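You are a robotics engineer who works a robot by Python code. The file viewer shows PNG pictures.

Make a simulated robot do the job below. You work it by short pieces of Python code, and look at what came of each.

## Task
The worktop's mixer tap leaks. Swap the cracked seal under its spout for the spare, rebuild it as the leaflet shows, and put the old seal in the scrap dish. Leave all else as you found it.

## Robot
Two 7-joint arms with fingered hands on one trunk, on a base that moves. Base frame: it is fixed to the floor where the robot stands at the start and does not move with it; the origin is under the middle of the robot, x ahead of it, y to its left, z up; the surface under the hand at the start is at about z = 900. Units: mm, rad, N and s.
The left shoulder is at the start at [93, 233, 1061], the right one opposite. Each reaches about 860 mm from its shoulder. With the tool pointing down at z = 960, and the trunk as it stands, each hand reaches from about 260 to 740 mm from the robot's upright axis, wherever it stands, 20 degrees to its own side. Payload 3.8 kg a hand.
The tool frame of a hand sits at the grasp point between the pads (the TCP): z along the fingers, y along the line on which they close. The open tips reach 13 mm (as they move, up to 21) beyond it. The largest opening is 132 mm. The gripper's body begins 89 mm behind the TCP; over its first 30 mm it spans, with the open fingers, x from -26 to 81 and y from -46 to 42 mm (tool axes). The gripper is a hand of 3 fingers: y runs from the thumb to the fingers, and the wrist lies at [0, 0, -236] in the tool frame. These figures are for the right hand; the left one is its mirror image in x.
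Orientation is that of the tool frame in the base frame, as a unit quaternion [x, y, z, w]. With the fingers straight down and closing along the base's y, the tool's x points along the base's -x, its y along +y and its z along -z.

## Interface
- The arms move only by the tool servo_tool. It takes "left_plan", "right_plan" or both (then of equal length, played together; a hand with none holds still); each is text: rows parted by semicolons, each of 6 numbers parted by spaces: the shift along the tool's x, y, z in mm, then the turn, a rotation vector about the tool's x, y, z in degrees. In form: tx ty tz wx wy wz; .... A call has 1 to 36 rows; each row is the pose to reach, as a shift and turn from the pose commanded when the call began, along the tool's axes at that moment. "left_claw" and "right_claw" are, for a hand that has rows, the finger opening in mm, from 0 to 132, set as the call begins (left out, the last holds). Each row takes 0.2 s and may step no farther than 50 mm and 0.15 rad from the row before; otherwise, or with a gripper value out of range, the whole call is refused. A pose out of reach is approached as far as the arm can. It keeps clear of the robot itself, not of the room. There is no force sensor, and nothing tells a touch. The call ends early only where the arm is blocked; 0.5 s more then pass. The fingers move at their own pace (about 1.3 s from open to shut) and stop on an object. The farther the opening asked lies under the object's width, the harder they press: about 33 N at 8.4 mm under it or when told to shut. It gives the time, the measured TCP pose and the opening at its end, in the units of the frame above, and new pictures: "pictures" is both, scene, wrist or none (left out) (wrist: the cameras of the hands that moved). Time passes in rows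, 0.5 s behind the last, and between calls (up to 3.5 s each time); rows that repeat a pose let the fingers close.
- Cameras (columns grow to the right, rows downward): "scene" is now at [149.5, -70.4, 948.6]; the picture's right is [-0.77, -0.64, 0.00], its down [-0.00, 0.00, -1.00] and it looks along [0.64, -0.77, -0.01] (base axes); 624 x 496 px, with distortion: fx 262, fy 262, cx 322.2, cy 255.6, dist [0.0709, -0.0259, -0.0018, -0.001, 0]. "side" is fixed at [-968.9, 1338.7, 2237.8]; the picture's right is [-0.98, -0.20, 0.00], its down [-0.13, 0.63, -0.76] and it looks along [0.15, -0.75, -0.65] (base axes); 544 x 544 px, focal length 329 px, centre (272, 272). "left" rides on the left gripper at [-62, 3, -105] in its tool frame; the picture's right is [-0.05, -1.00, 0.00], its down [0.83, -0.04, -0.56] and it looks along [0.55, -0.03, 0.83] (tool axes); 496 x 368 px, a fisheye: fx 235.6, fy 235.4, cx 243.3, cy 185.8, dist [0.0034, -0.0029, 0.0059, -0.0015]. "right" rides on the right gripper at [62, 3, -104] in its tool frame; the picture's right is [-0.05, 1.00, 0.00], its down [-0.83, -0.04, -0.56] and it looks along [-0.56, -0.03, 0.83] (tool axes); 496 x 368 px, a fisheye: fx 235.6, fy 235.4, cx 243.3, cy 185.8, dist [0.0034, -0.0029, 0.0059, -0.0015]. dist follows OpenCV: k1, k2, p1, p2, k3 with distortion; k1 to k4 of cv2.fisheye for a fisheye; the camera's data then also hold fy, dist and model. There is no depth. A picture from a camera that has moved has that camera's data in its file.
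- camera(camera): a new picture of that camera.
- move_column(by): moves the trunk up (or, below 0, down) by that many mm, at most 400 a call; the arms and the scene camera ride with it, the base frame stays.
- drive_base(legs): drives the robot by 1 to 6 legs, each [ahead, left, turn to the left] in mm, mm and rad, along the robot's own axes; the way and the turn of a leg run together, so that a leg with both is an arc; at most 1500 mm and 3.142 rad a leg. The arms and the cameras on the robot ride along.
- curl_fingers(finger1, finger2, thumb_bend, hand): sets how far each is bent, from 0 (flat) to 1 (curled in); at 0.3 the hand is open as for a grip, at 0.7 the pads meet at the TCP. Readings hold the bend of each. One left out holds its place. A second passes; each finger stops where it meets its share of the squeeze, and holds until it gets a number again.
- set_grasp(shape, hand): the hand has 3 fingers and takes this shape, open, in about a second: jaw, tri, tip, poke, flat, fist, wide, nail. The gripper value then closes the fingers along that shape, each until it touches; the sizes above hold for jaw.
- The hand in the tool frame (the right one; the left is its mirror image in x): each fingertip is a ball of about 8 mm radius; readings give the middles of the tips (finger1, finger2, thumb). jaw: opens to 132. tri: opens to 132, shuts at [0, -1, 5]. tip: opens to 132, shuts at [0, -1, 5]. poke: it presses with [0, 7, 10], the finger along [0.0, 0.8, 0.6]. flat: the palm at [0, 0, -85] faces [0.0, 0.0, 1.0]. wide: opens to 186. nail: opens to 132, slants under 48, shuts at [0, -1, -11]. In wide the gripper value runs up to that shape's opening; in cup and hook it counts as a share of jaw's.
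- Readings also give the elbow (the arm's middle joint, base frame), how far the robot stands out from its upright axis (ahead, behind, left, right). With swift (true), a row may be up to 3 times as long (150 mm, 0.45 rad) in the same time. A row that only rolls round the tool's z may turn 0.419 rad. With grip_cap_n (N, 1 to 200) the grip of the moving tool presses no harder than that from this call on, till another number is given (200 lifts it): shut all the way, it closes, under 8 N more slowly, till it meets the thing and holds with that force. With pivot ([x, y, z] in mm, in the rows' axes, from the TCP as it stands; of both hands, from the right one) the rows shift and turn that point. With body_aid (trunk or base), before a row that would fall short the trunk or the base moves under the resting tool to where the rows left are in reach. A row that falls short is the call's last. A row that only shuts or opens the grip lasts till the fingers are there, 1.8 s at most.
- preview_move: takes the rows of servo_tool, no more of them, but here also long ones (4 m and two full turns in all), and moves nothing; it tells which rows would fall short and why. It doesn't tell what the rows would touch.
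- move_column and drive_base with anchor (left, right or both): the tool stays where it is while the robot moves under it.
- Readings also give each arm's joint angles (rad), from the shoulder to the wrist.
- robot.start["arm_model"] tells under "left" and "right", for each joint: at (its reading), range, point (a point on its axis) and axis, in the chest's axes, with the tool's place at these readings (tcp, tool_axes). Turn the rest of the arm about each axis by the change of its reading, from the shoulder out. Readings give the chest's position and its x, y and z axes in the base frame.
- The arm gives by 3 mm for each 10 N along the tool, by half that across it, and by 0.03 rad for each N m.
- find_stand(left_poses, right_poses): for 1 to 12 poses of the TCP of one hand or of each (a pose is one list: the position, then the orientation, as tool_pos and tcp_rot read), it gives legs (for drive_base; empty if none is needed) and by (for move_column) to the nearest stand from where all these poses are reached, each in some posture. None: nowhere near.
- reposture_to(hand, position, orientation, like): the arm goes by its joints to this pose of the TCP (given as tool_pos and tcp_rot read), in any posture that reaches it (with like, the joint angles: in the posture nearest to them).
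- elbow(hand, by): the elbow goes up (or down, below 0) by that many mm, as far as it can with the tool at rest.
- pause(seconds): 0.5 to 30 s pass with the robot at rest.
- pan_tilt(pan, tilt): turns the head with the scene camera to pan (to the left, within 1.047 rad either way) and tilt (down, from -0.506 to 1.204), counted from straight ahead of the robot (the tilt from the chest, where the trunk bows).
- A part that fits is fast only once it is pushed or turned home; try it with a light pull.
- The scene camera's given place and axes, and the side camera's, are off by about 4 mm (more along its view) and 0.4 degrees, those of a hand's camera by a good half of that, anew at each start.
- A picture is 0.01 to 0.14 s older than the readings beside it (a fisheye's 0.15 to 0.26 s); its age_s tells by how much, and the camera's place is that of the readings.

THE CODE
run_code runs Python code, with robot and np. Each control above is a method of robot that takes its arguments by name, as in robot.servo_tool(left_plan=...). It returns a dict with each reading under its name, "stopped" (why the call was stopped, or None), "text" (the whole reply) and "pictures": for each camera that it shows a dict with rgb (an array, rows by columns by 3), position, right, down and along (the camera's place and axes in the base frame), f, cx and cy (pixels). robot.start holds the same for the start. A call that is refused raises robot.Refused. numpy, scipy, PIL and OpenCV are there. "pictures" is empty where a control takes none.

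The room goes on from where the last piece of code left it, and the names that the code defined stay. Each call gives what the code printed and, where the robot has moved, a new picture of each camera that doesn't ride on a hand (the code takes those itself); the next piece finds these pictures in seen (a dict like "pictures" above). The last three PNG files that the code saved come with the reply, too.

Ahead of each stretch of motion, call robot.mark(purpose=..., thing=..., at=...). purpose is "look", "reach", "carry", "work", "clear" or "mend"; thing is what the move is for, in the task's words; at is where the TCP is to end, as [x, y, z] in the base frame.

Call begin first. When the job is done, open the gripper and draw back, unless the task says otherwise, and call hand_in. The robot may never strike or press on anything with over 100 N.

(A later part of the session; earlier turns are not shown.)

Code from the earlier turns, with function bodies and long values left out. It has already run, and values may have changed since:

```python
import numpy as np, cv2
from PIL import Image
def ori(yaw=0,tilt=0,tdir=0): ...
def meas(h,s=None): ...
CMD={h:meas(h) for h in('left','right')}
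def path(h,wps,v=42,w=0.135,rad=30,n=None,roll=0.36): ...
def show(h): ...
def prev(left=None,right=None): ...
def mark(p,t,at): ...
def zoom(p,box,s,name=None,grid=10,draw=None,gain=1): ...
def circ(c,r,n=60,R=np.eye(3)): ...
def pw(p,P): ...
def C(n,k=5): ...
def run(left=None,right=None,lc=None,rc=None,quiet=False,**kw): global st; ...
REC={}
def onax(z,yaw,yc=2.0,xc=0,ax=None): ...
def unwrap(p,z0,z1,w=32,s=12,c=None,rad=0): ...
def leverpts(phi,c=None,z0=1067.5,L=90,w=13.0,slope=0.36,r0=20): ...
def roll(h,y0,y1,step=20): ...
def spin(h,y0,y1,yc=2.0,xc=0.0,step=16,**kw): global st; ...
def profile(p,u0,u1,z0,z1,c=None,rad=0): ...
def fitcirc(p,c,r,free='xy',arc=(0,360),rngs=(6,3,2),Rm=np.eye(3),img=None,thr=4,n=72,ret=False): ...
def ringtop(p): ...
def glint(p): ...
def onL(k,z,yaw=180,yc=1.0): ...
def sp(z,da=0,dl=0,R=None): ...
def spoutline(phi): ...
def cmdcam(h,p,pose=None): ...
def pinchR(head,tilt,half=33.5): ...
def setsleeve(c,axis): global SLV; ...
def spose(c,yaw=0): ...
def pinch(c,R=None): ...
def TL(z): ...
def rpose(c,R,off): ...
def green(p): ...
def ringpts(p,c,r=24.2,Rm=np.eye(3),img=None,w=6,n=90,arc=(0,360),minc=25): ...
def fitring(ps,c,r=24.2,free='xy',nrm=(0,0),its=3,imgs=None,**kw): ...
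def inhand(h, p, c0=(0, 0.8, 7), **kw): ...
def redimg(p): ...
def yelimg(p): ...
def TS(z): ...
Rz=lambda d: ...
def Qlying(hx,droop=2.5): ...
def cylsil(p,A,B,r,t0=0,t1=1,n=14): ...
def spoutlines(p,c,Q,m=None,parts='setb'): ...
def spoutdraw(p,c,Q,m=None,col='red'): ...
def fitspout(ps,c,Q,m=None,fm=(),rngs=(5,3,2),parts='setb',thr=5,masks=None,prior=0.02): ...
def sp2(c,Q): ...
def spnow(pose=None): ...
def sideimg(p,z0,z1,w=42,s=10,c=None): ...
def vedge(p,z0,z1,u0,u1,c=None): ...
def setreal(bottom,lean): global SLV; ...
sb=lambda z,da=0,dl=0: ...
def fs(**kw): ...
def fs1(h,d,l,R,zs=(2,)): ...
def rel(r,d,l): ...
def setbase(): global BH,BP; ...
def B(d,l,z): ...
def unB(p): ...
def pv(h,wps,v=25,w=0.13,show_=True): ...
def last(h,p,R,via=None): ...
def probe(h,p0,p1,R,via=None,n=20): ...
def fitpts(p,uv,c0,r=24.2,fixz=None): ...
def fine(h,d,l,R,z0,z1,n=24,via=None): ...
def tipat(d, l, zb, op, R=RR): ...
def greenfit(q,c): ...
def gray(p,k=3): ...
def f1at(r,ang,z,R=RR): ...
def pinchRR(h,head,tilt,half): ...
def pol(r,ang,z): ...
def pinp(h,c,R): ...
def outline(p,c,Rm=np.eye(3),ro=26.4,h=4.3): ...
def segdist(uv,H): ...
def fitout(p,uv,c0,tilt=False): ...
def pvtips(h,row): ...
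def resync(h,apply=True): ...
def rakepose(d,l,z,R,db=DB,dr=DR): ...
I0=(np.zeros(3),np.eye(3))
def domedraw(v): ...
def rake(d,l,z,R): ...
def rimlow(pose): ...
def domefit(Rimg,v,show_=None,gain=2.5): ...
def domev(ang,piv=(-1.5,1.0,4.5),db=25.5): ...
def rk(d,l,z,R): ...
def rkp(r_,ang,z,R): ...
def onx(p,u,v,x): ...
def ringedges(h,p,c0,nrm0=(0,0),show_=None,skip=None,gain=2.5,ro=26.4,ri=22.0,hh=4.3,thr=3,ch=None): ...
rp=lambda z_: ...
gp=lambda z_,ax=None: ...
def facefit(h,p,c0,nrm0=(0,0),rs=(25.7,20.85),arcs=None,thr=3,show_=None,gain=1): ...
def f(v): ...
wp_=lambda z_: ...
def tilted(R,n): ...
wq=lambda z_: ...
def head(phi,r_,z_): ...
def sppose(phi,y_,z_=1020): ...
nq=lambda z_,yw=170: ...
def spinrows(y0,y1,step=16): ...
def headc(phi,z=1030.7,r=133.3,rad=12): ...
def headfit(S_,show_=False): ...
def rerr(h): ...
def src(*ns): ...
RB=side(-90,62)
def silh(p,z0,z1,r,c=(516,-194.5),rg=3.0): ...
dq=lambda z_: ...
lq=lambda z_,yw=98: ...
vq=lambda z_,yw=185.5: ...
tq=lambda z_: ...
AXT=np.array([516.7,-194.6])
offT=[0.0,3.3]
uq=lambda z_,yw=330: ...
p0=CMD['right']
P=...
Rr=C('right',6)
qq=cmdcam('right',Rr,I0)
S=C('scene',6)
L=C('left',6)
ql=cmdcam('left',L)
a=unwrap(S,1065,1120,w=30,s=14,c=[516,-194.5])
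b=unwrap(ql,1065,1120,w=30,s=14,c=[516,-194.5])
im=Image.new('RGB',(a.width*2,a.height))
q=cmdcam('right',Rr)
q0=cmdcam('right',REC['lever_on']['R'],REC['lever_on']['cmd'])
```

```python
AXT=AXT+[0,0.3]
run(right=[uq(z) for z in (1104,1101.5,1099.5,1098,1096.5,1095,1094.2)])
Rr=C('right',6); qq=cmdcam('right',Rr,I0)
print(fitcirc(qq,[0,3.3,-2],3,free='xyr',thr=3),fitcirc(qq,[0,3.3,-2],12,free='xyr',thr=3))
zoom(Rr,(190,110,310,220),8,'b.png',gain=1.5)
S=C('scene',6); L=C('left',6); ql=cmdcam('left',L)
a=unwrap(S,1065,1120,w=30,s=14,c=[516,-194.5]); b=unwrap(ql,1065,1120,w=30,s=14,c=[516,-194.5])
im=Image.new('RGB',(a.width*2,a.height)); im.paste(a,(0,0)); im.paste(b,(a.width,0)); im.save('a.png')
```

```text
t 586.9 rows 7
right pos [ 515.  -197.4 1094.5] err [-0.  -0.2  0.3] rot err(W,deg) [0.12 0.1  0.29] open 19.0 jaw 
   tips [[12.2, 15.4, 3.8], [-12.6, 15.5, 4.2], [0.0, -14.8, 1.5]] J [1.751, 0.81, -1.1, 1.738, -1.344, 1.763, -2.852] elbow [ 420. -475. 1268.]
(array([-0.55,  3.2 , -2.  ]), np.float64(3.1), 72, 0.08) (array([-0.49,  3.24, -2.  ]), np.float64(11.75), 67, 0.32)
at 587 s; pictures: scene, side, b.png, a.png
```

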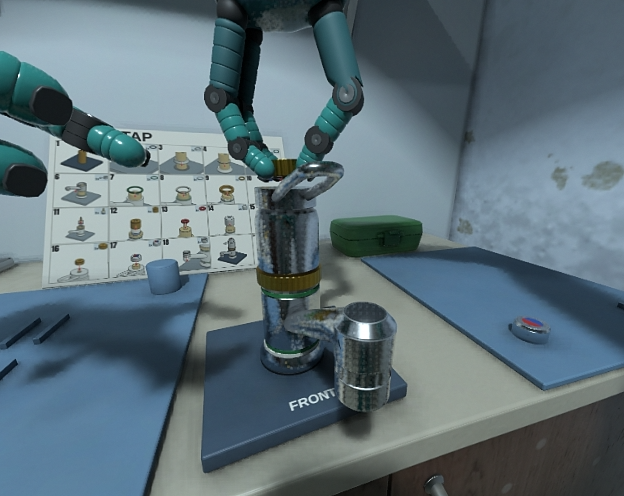

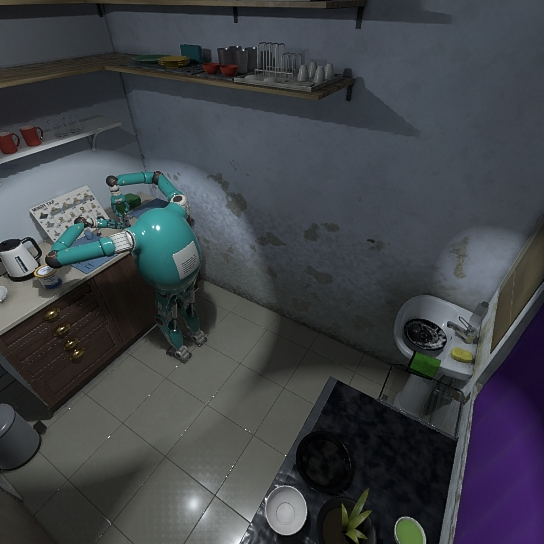

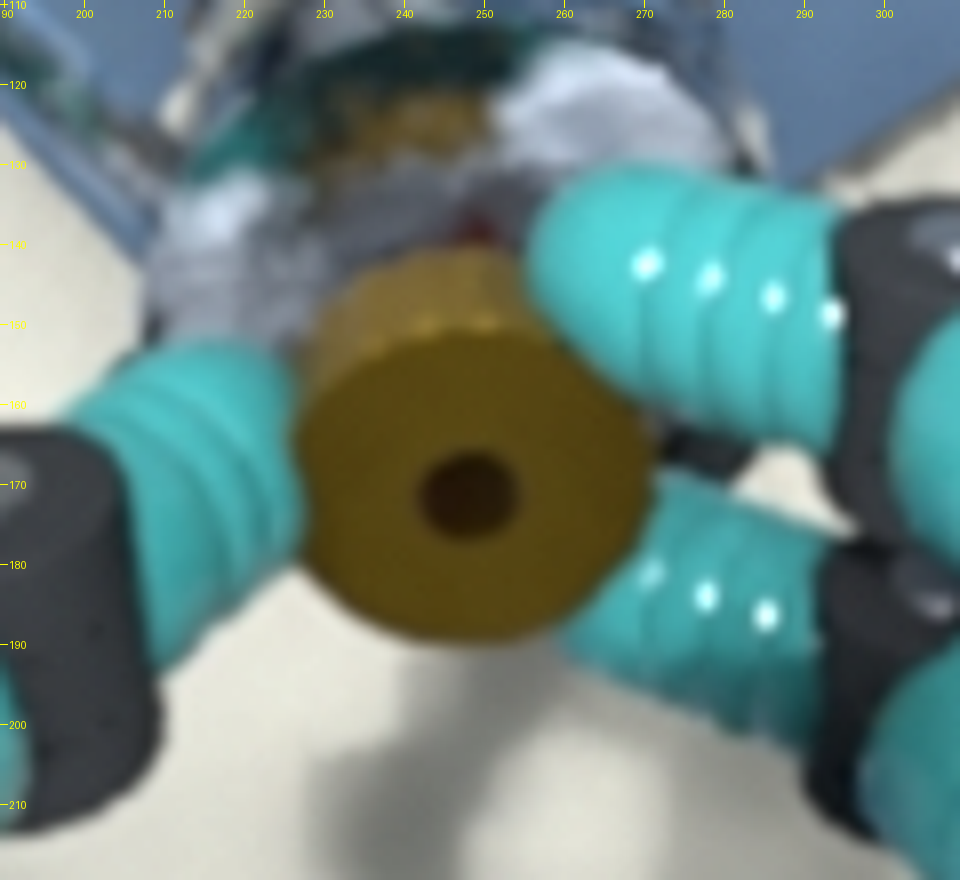

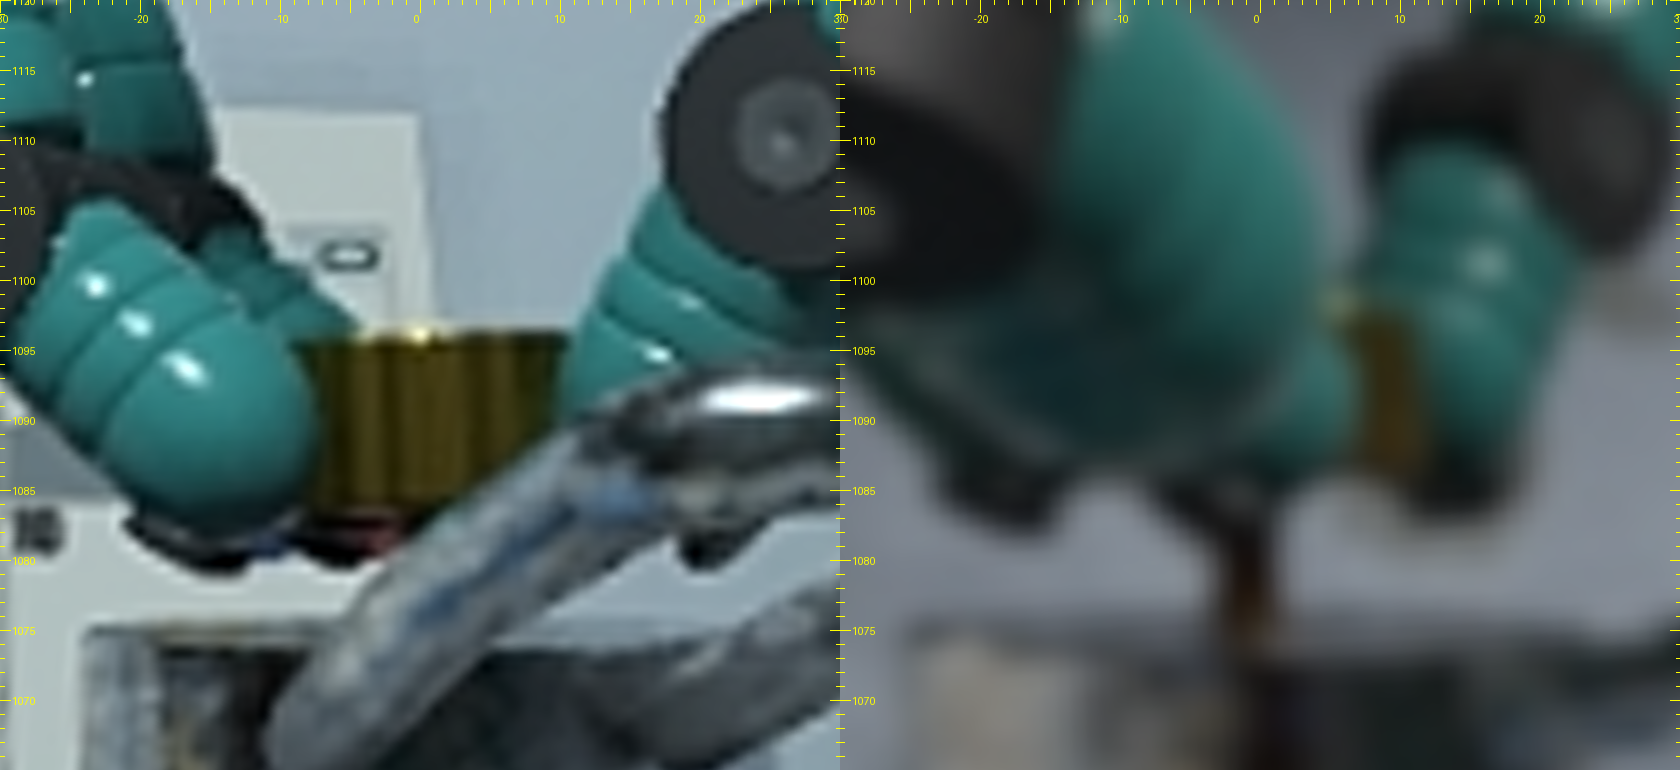

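```python
def wire(phi,s,w_,z): 
    t=np.radians(phi); e=np.array([np.cos(t),np.sin(t)]); n=np.array([e[1],-e[0]]); return np.array([*(np.array([516.6,-194.8])+e*s+n*w_),z])
pts=[wire(184,s_,w_,1068.5+0.29*(s_-20)) for s_,w_ in [(30,13),(40,13),(50,13),(60,13),(66,12.3),(75,11),(83,9.5)]]
print(np.round(pts,1))
a=zoom(S,(265,150,355,215),9,draw=[(np.array(pts),'red')]); 
uv=pw(ql,np.array(pts)); print(uv)
b=zoom(ql,(195,125,330,190),7,draw=[(np.array(pts),'red')])
im=Image.new('RGB',(a.width+b.width,max(a.height,b.height))); im.paste(a,(0,0)); im.paste(b,(a.width,0)); im.save('a.png')
zoom(q0,(200,190,300,300),8,'b.png',draw=[(np.array(pts),'red')])
```

```text
[[ 485.8 -183.9 1071.4]
 [ 475.8 -184.6 1074.3]
 [ 465.8 -185.3 1077.2]
 [ 455.8 -186.  1080.1]
 [ 449.9 -187.1 1081.8]
 [ 441.  -189.1 1084.4]
 [ 433.1 -191.1 1086.8]]
[[280.031 140.436]
 [268.964 143.014]
 [257.819 145.668]
 [246.648 148.385]
 [239.996 150.08 ]
 [230.166 152.64 ]
 [221.641 154.92 ]]
at 587 s; pictures: a.png, b.png
```

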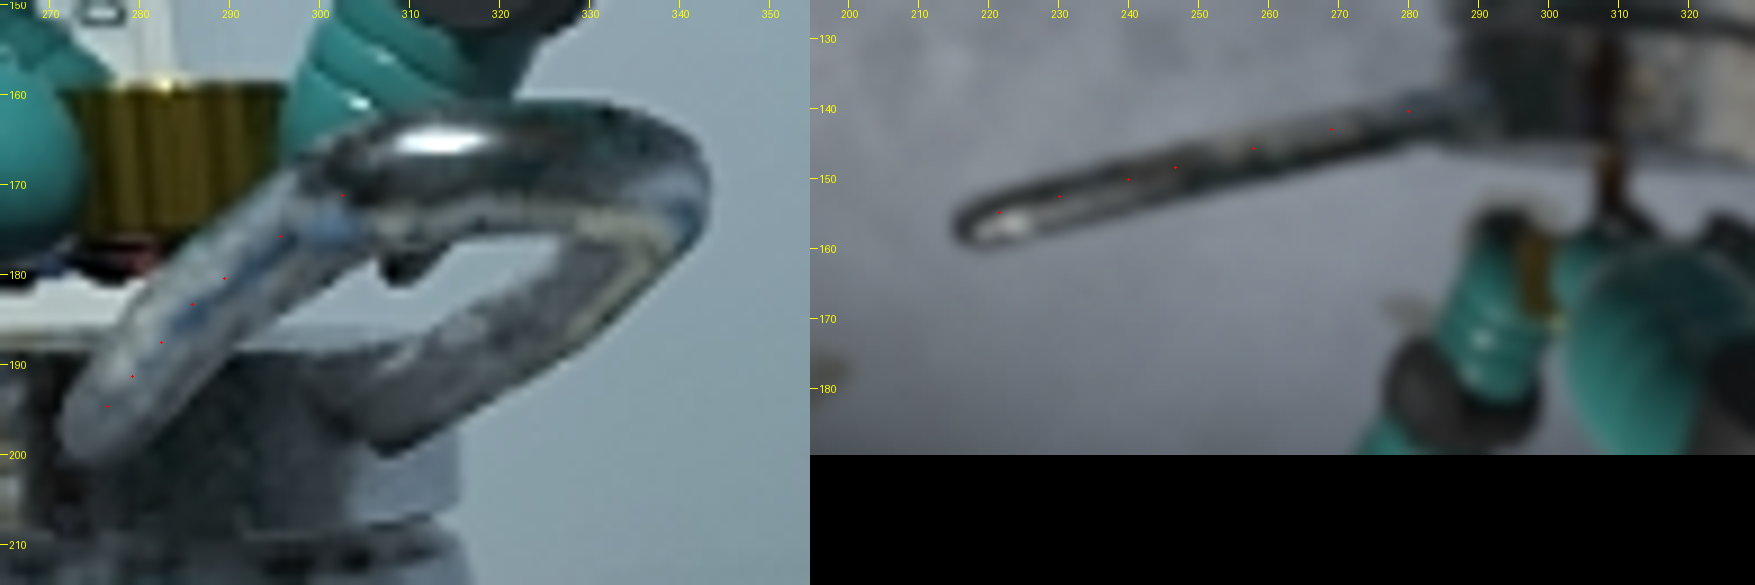

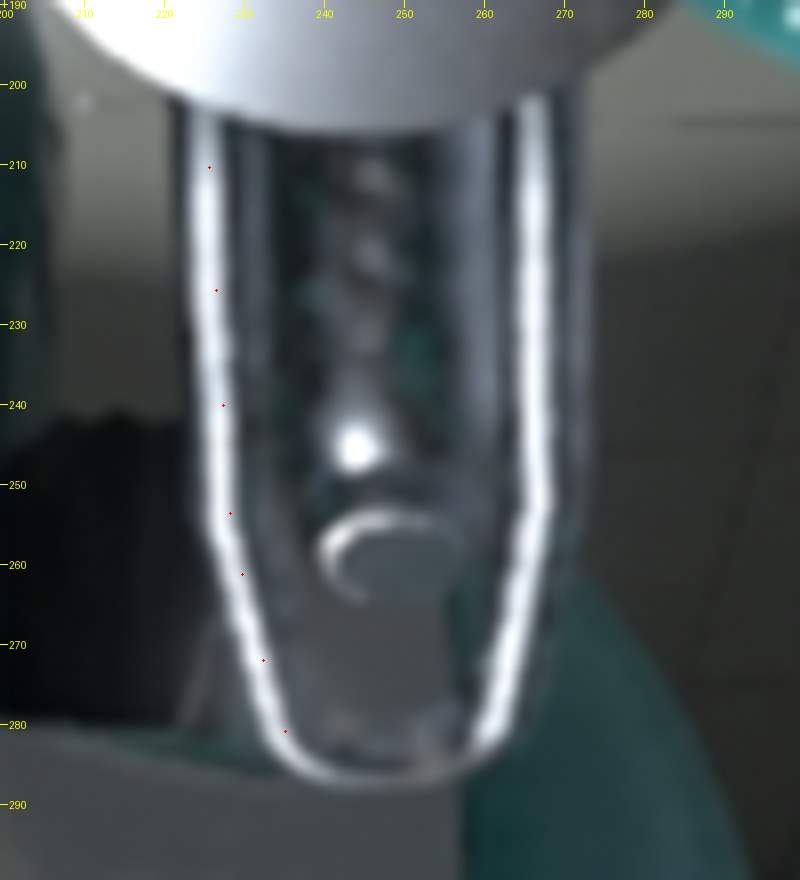

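```python
pB=np.array([449.9,-175.6,1082.5])-RB@[0,-24.3,4]; print(pB)
mark('work','thumb nut',uq(1091.8)[0])
PL=path('left',[(pB+[0,40,8],RB),(pB+[0,10,1],RB)],v=22)+[(pB+[0,4,0],RB),(pB+[0,1,0],RB),(pB,RB)]
PR=[uq(z) for z in np.linspace(1094,1091.9,len(PL))]
prev(PL,PR); run(left=PL,right=PR,lc=30)
Rr=C('right',6); qq=cmdcam('right',Rr,I0)
print(fitcirc(qq,[0,3.3,-2],3,free='xyr',thr=3))
S=C('scene',6); L=C('left',6); ql=cmdcam('left',L)
Image.fromarray(Rr['rgb']).resize((992,736),Image.BICUBIC).save('b.png')
unwrap(ql,1055,1120,w=45,s=12,c=[516,-194.5]).save('a.png')
```

```text
[ 425.6   -172.068 1084.378]
8 rows: every row is in reach
left fingertips at the last pose, as now bent (base frame): [[298.0, -293.0, 1071.0], [295.0, -304.0, 1093.0], [379.0, -328.0, 1082.0]]
right fingertips at the last pose, as now bent (base frame): [[418.0, -345.0, 1088.0], [433.0, -363.0, 1088.0], [403.0, -373.0, 1090.0]]
t 588.8 rows 8
left pos [ 425.1 -171.4 1084.5] err [-0.5  0.6  0.1] rot err(W,deg) [-0.17 -0.14  0.07] open 29.2 jaw 
   tips [[-12.4, 23.0, 5.2], [11.5, 21.9, 5.5], [-0.3, -23.5, 3.9]] J [1.271, 1.087, -1.005, 2.281, -1.391, 0.588, 1.34] elbow [ 358.  326. 1170.]
right pos [ 515.5 -196.4 1090.8] err [ 0.4  0.8 -1.1] rot err(W,deg) [0.12 0.1  0.29] open 19.0 jaw 
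   tips [[12.2, 15.4, 3.8], [-12.6, 15.5, 4.2], [0.0, -14.8, 1.5]] J [1.745, 0.81, -1.101, 1.74, -1.349, 1.759, -2.852] elbow [ 423. -474. 1264.]
(array([-0.53,  3.24, -2.  ]), np.float64(3.16), 72, 0.13)
at 589 s; pictures: scene, side, b.png, a.png
```

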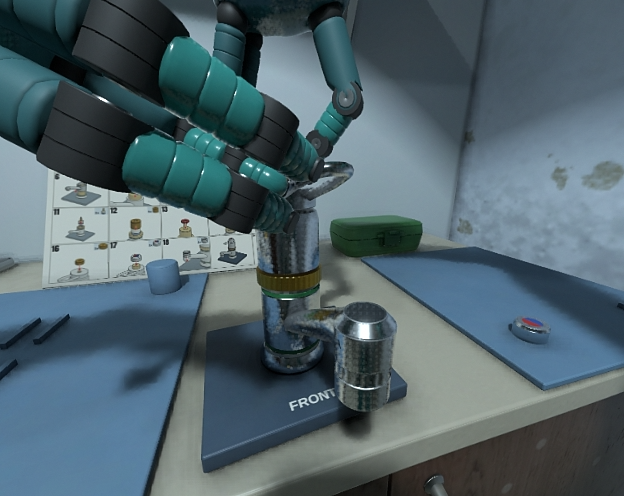

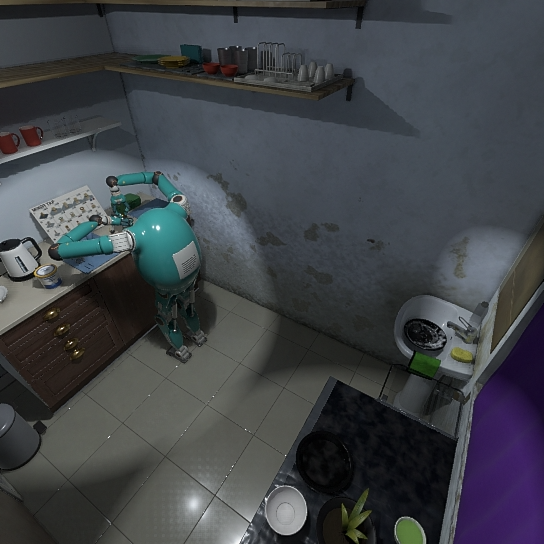

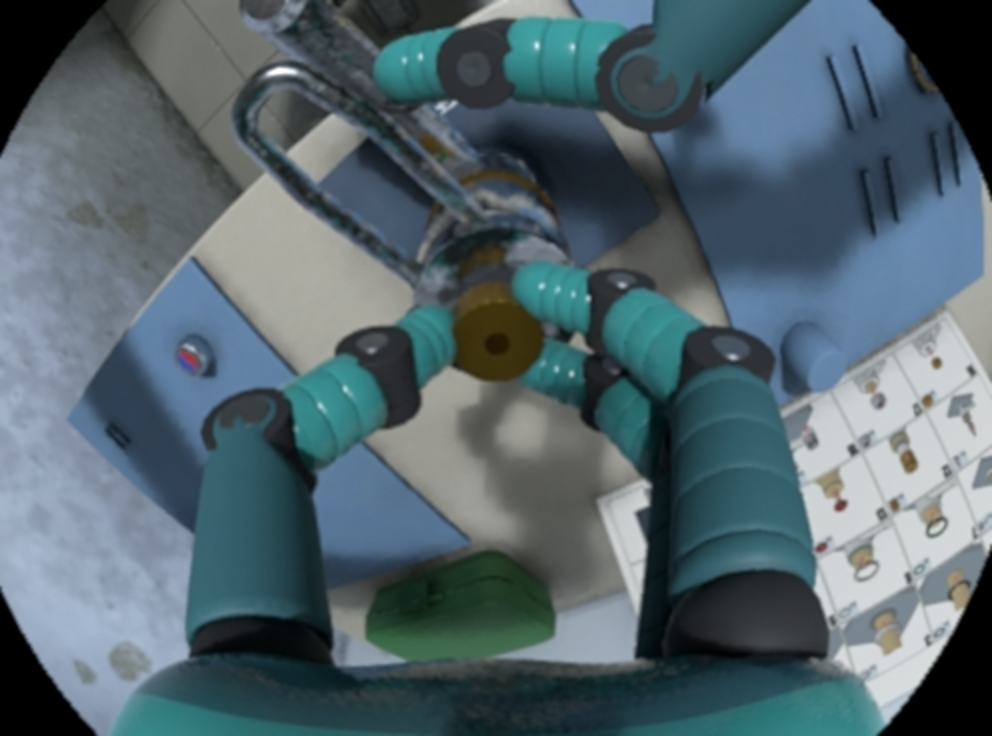

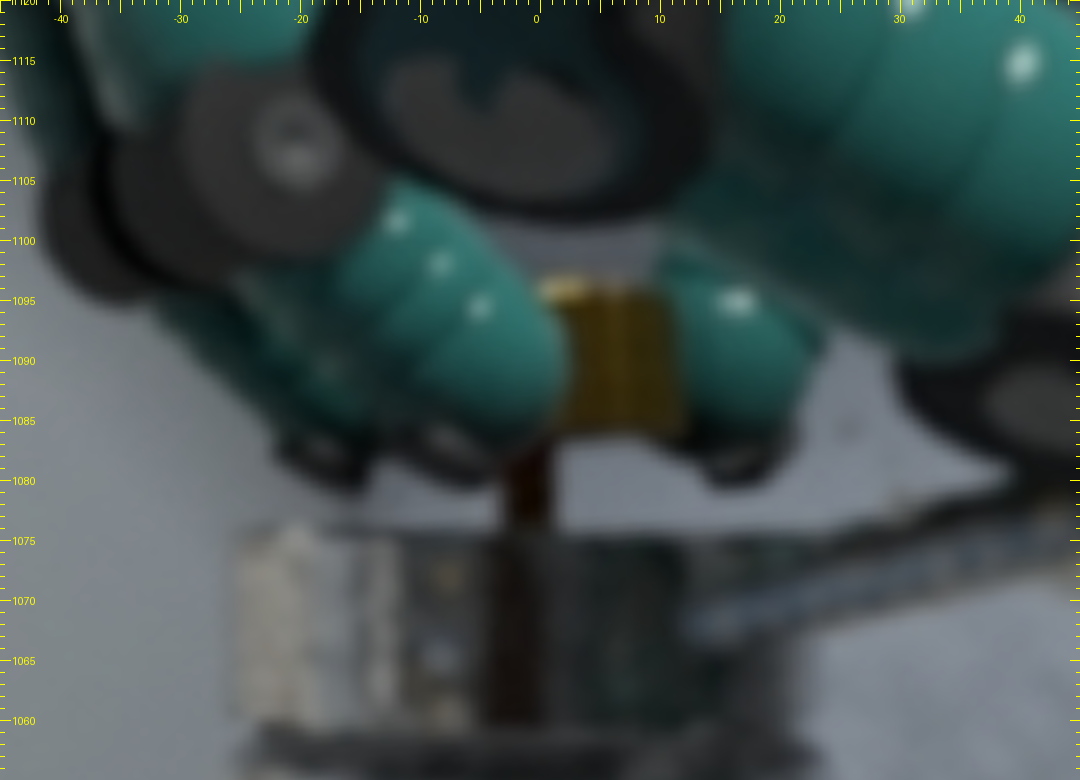

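```python
def nutz(ql_,u0=4,u1=8,c=[516,-194.5]):
    zs,cc=profile(ql_,u0,u1,1070,1104,c=c); y=cc[:,0]-cc[:,2]; b=cc[:,2]
    g=np.gradient(cv2.GaussianBlur(b[:,None].astype(np.float32),(0,0),4)[:,0])
    from scipy.signal import find_peaks
    up=find_peaks(g,height=.25)[0]; dn=find_peaks(-g,height=.25)[0]
    return 'up',np.round(zs[up],2),'down',np.round(zs[dn],2)
print(nutz(ql))
pB=pB+[0,3,0]
run(left=[(pB-[0,1.5,0],RB),(pB,RB),(pB,RB)],right=[uq(1091.2),uq(1090.7),uq(1090.7)])
Rr=C('right',6); qq=cmdcam('right',Rr,I0)
print(fitcirc(qq,[0,3.3,-2],3,free='xyr',thr=3))
L=C('left',6); ql=cmdcam('left',L); print(nutz(ql))
q=cmdcam('right',Rr); zoom(q,(100,10,300,200),5,'b.png',draw=[(leverpts(185,[516.9,-194.8],slope=.29,z0=1068.5),'lime'),(leverpts(188,[516.9,-194.8],slope=.29,z0=1068.5),'red'),([pB+RB@[0,-24.3,4]],'yellow')])
unwrap(ql,1055,1120,w=45,s=12,c=[516,-194.5]).save('a.png')
```

```text
('up', array([1075.45, 1095.7 ]), 'down', array([1083.6 , 1101.35]))
t 589.6 rows 3
left pos [ 424.4 -168.6 1084.6] err [-1.2  0.5  0.2] rot err(W,deg) [-0.17 -0.14  0.07] open 29.0 jaw 
   tips [[-12.4, 23.0, 5.2], [11.5, 21.9, 5.5], [-0.3, -23.5, 3.9]] J [1.265, 1.096, -0.998, 2.285, -1.379, 0.592, 1.33] elbow [ 358.  330. 1169.]
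right pos [ 514.9 -197.3 1090.3] err [-0.2 -0.2 -0.4] rot err(W,deg) [ 0.23 -0.02  0.29] open 19.0 jaw 
   tips [[12.2, 15.4, 3.8], [-12.6, 15.5, 4.2], [-0.6, -15.5, 3.3]] J [1.744, 0.81, -1.101, 1.744, -1.351, 1.756, -2.85] elbow [ 420. -476. 1266.]
(array([-0.44,  3.02, -2.  ]), np.float64(3.26), 72, 0.11)
('up', array([1074.15, 1091.8 ]), 'down', array([1079.6 , 1101.85]))
at 590 s; pictures: scene, side, b.png, a.png
```

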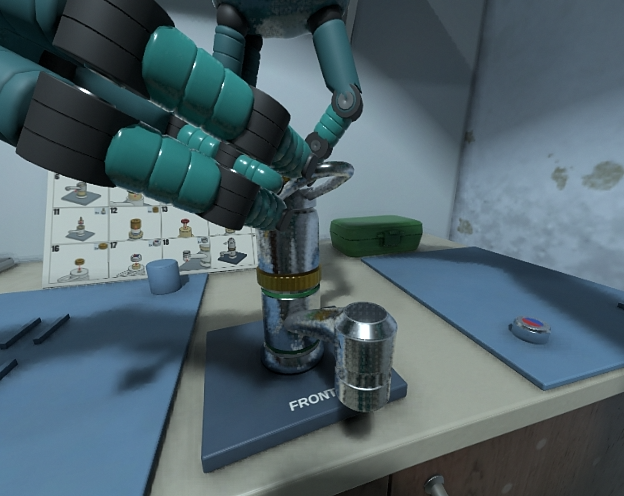

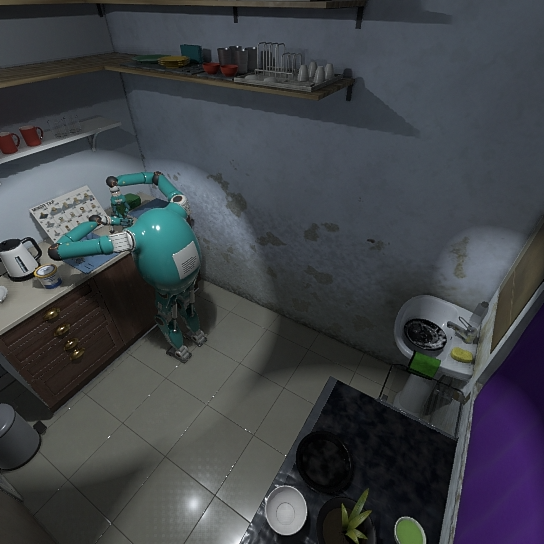

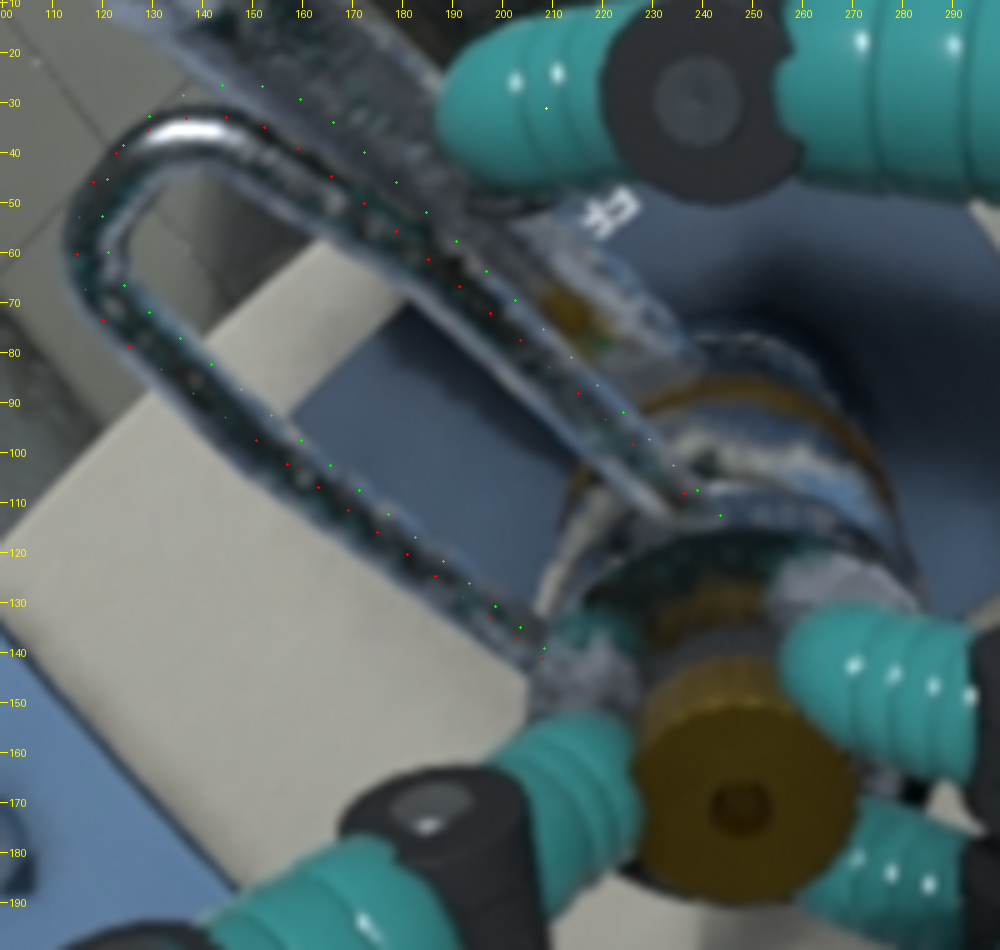

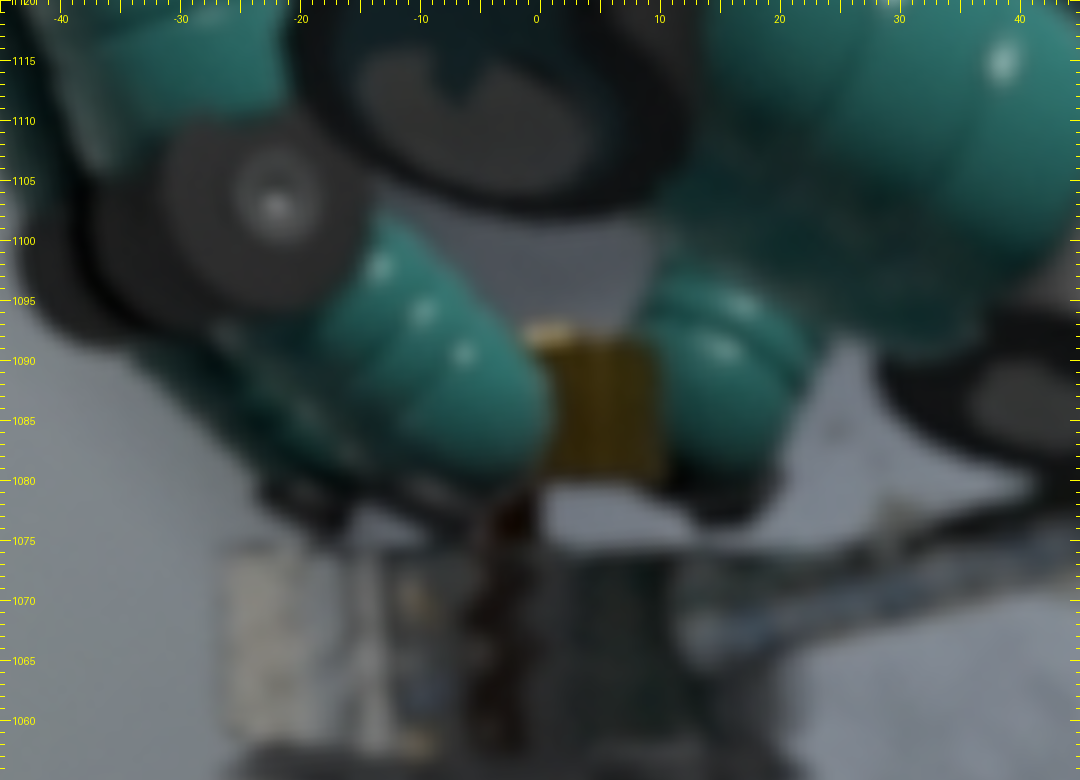

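```python
print(robot.preview_move(right_plan=spinrows(330,10))['text'][:200])
spin('right',330,10,3.1,-0.3)
Rr=C('right',6); qq=cmdcam('right',Rr,I0)
print(fitcirc(qq,[0,3.3,-2],3,free='xyr',thr=3)); show('left')
L=C('left',6); ql=cmdcam('left',L); print(nutz(ql),nutz(ql,-9,-6))
q=cmdcam('right',Rr); zoom(q,(150,0,350,200),5,'b.png',draw=[(leverpts(185,[516.9,-194.8],slope=.29,z0=1068.5),'lime'),(leverpts(188,[516.9,-194.8],slope=.29,z0=1068.5),'red')])
unwrap(ql,1055,1120,w=45,s=12,c=[516,-194.5]).save('a.png')
```

```text
every row is in reach
right fingertips at the last pose, as now bent (base frame): [[405.0, -347.0, 1086.0], [429.0, -351.0, 1086.0], [411.0, -379.0, 1087.0]]
t 594.2 None []
right pos [ 516.7 -196.5 1091. ] err [-0.4  1.2  0.3] rot err(W,deg) [ 0.14 -0.08 -0.1 ] open 18.2 jaw 
   tips [[12.2, 15.4, 3.8], [-12.6, 15.5, 4.2], [-0.6, -15.5, 3.3]] J [2.154, 0.873, -1.693, 1.735, -1.045, 1.365, 2.576] elbow [ 380. -460. 1374.]
(array([-0.45,  2.43, -2.  ]), np.float64(3.2), 72, 0.06)
left pos [ 424.3 -168.8 1084.2] err [-1.3  0.2 -0.2] rot err(W,deg) [-0.17 -0.14  0.07] open 29.0 jaw 
   tips [[-12.4, 23.0, 5.2], [11.5, 21.9, 5.5], [-0.3, -23.5, 3.9]] J [1.257, 1.091, -1.002, 2.278, -1.375, 0.59, 1.319] elbow [ 353.  327. 1170.]
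('up', array([1074.8 , 1080.6 , 1100.75]), 'down', array([1077.3 , 1082.65, 1096.2 ])) ('up', array([1070.4 , 1075.35, 1075.75, 1093.25, 1103.5 ]), 'down', array([1072.35, 1080.85, 1095.7 ]))
at 594 s; pictures: scene, side, b.png, a.png
```

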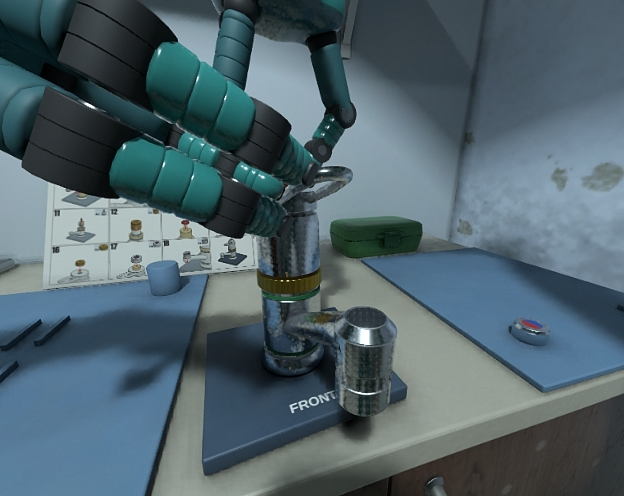

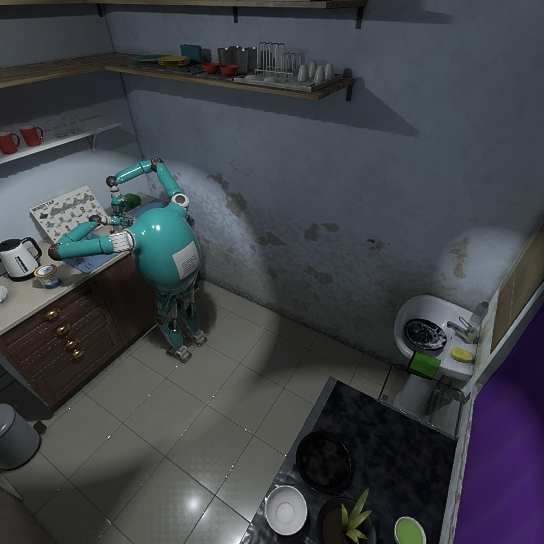

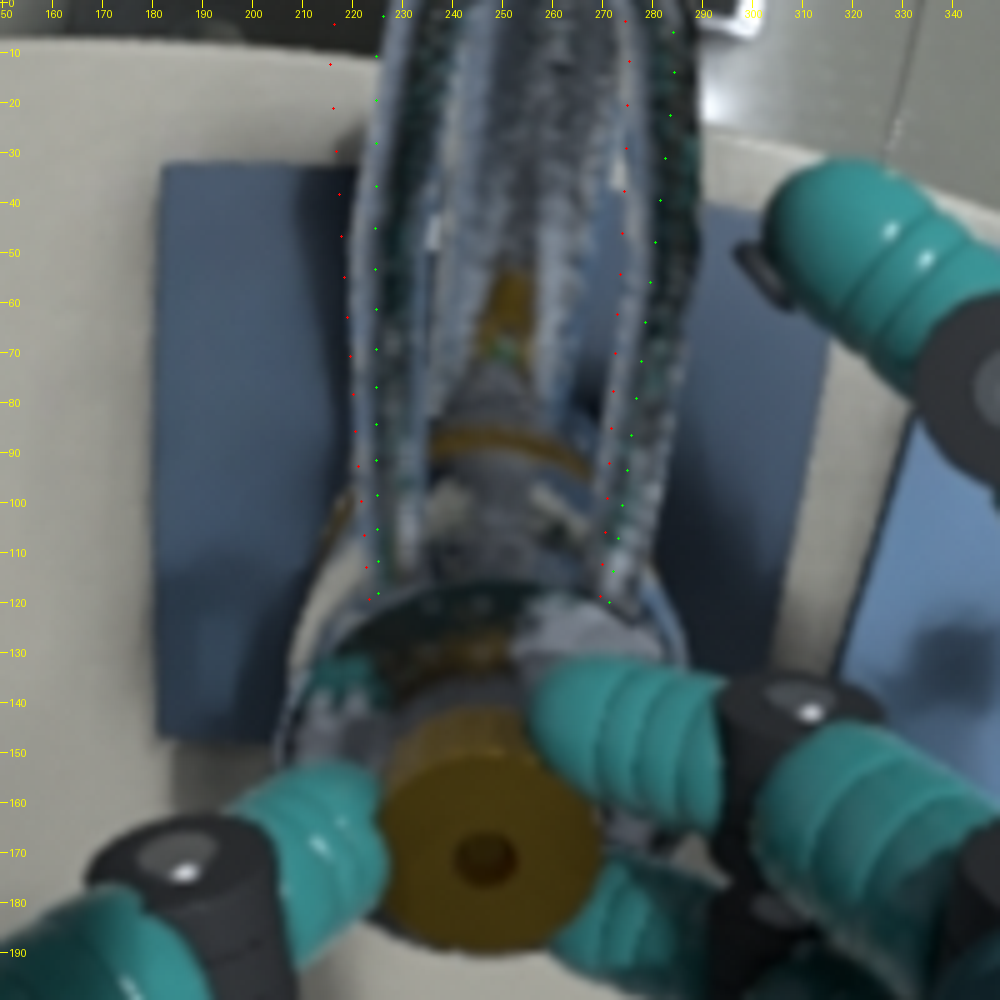

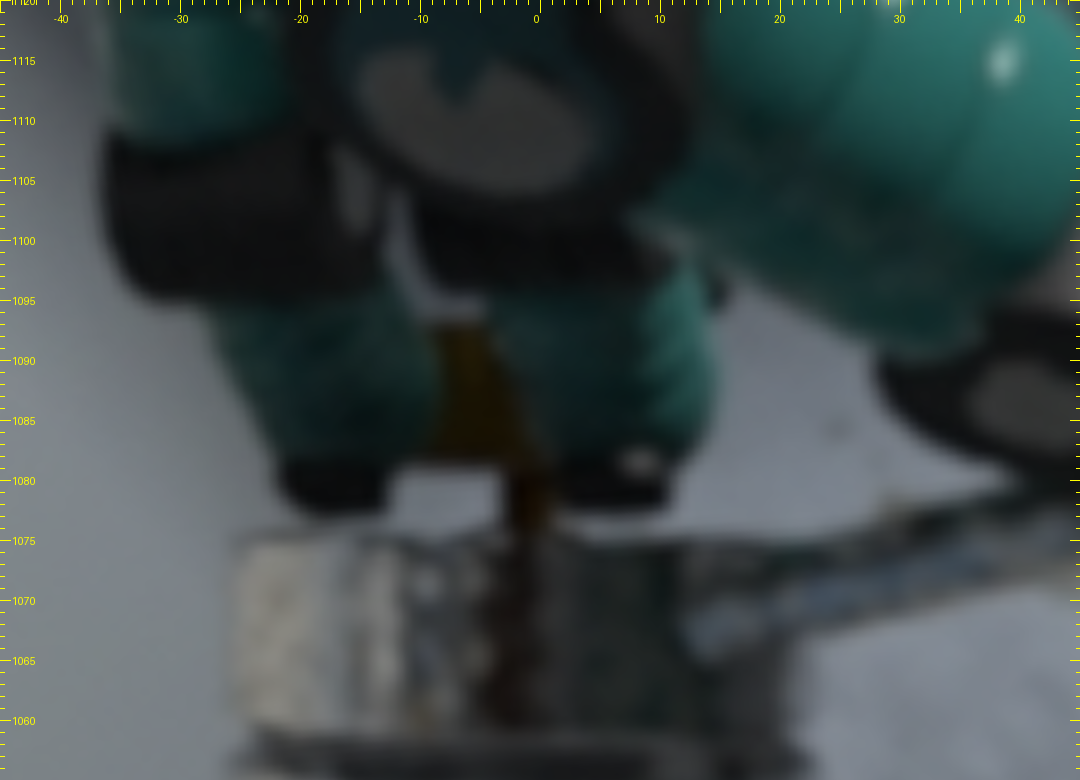

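```python
AXT=np.array([516.9,-194.5])
wq=lambda z_,yw,yc=2.5:onax(z_,yw,yc,0,AXT)
run(right=[wq(1091.2,10,2),wq(1093,10,1),wq(1094,10,0)],rc=38,quiet=True)
run(right=roll('right',10,330),quiet=True)
run(right=[wq(1093.6,330,1.5),wq(1093.4,330,2.5)])
Rr=C('right',6); q=cmdcam('right',Rr)
L=C('left',6); ql=cmdcam('left',L); print(nutz(ql),nutz(ql,-9,-6))
zoom(q,(100,10,300,200),5,'b.png',draw=[(leverpts(185,[516.9,-194.8],slope=.29,z0=1068.5),'lime'),(leverpts(188,[516.9,-194.8],slope=.29,z0=1068.5),'red')])
unwrap(ql,1055,1120,w=45,s=12,c=[516,-194.5]).save('a.png')
```

```text
t 600.0 rows 2
right pos [ 515.4 -196.4 1092.2] err [-0.2  0.3 -1.2] rot err(W,deg) [ 0.    0.   -0.07] open 38.8 jaw 
   tips [[12.0, 27.8, 5.2], [-11.8, 26.3, 5.2], [0.5, -27.9, 5.0]] J [1.726, 0.799, -1.08, 1.735, -1.361, 1.775, -2.845] elbow [ 422. -475. 1264.]
('up', array([1074.75, 1091.9 ]), 'down', array([1080.15, 1101.9 ])) ('up', array([1075.1 , 1092.15]), 'down', array([1080.05, 1102.95]))
at 600 s; pictures: scene, side, b.png, a.png
```

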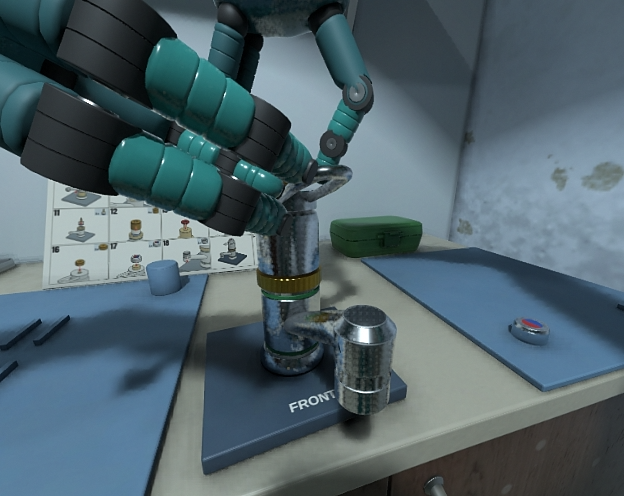

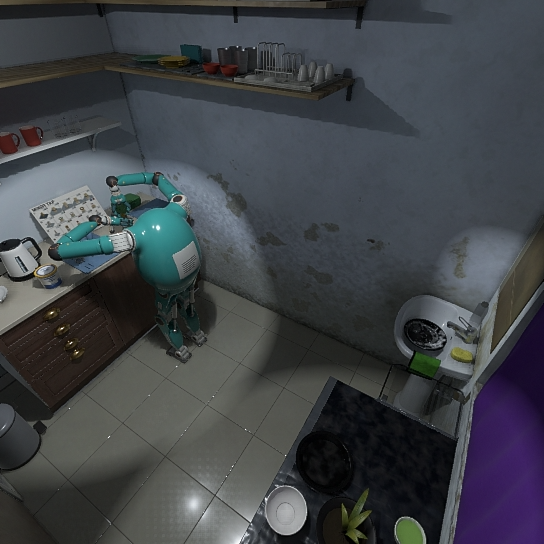

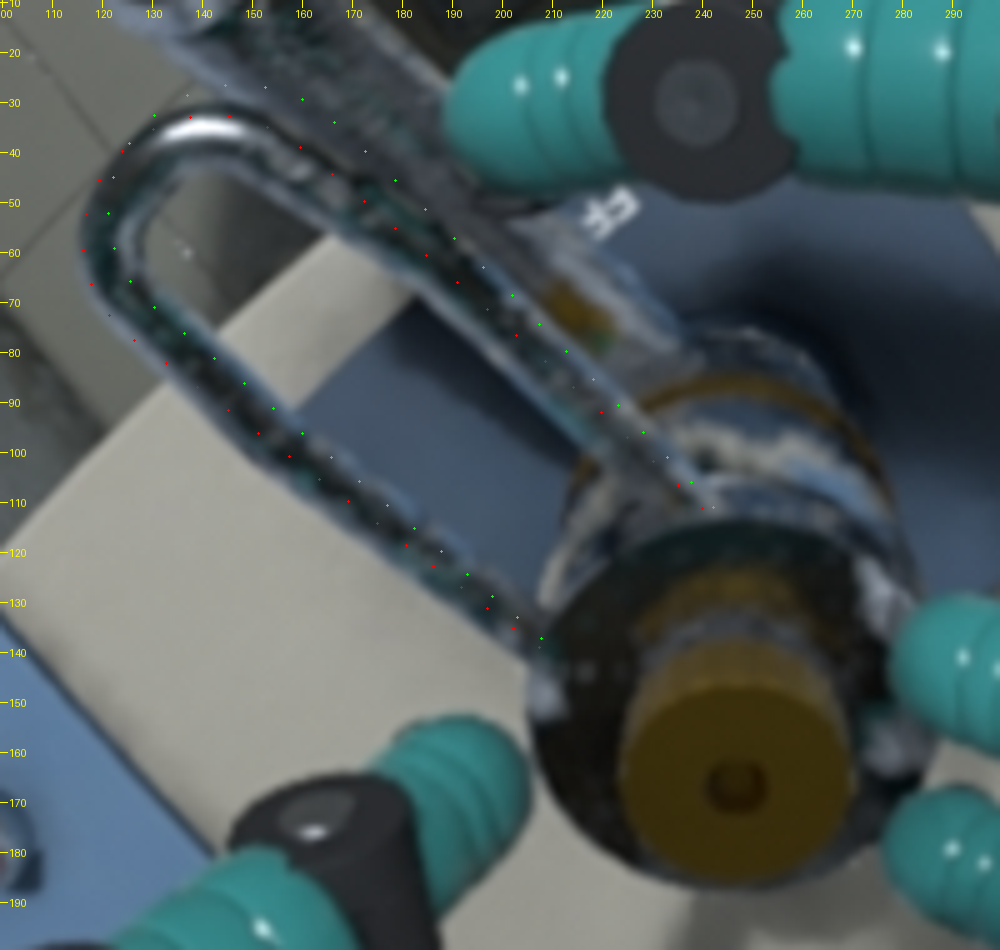

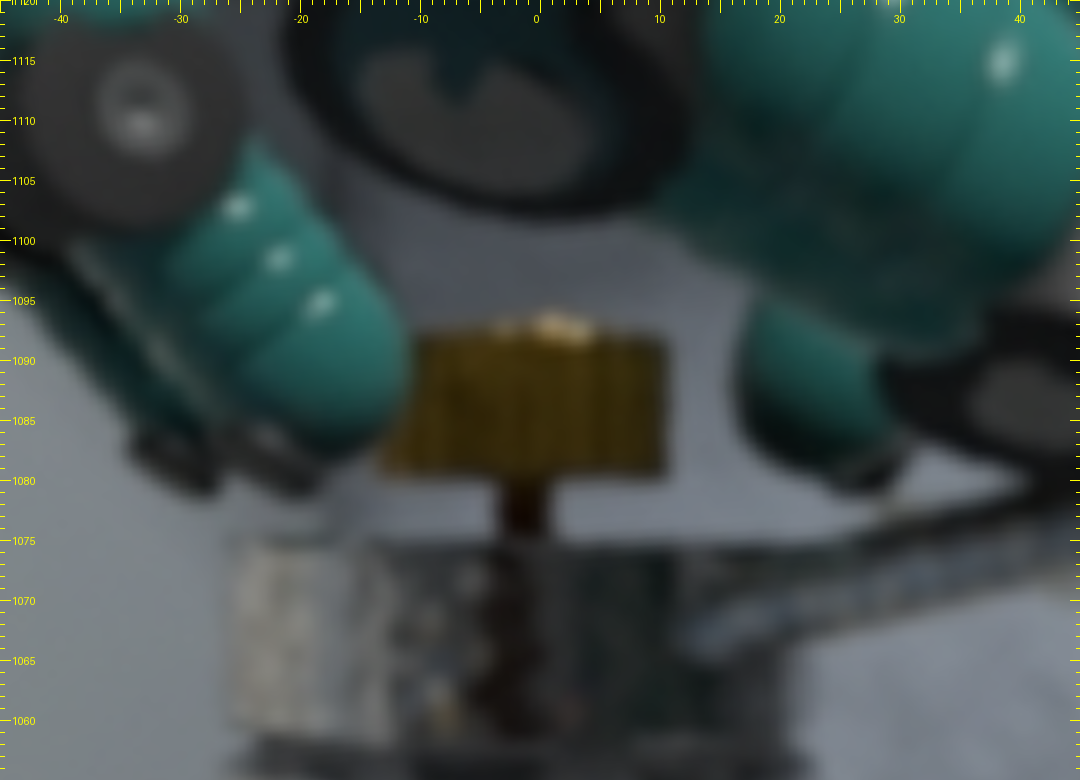

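```python
run(right=[wq(1094.2,330)]*3,rc=11,quiet=True)
run(right=[wq(z,330) for z in (1092.5,1091,1090.2,1090.2)])
L=C('left',6); ql=cmdcam('left',L); print(nutz(ql))
Rr=C('right',6); qq=cmdcam('right',Rr,I0); print(fitcirc(qq,[0,3.3,-2],3,free='xyr',thr=3))
unwrap(ql,1055,1120,w=45,s=12,c=[516,-194.5]).save('a.png')
```

```text
t 602.5 rows 4
right pos [ 514.9 -196.8 1092.7] err [-0.7 -0.1  2.5] rot err(W,deg) [ 0.11 -0.01 -0.07] open 20.2 jaw 
   tips [[12.0, 14.6, 3.8], [-12.5, 14.3, 4.0], [0.9, -14.9, 2.1]] J [1.724, 0.799, -1.08, 1.735, -1.363, 1.773, -2.847] elbow [ 422. -471. 1264.]
('up', array([1074.7, 1091.9]), 'down', array([1079.95, 1101.9 ]))
(array([ 1.25,  2.65, -2.  ]), np.float64(3.18), 72, 0.08)
at 603 s; pictures: scene, side, a.png
```

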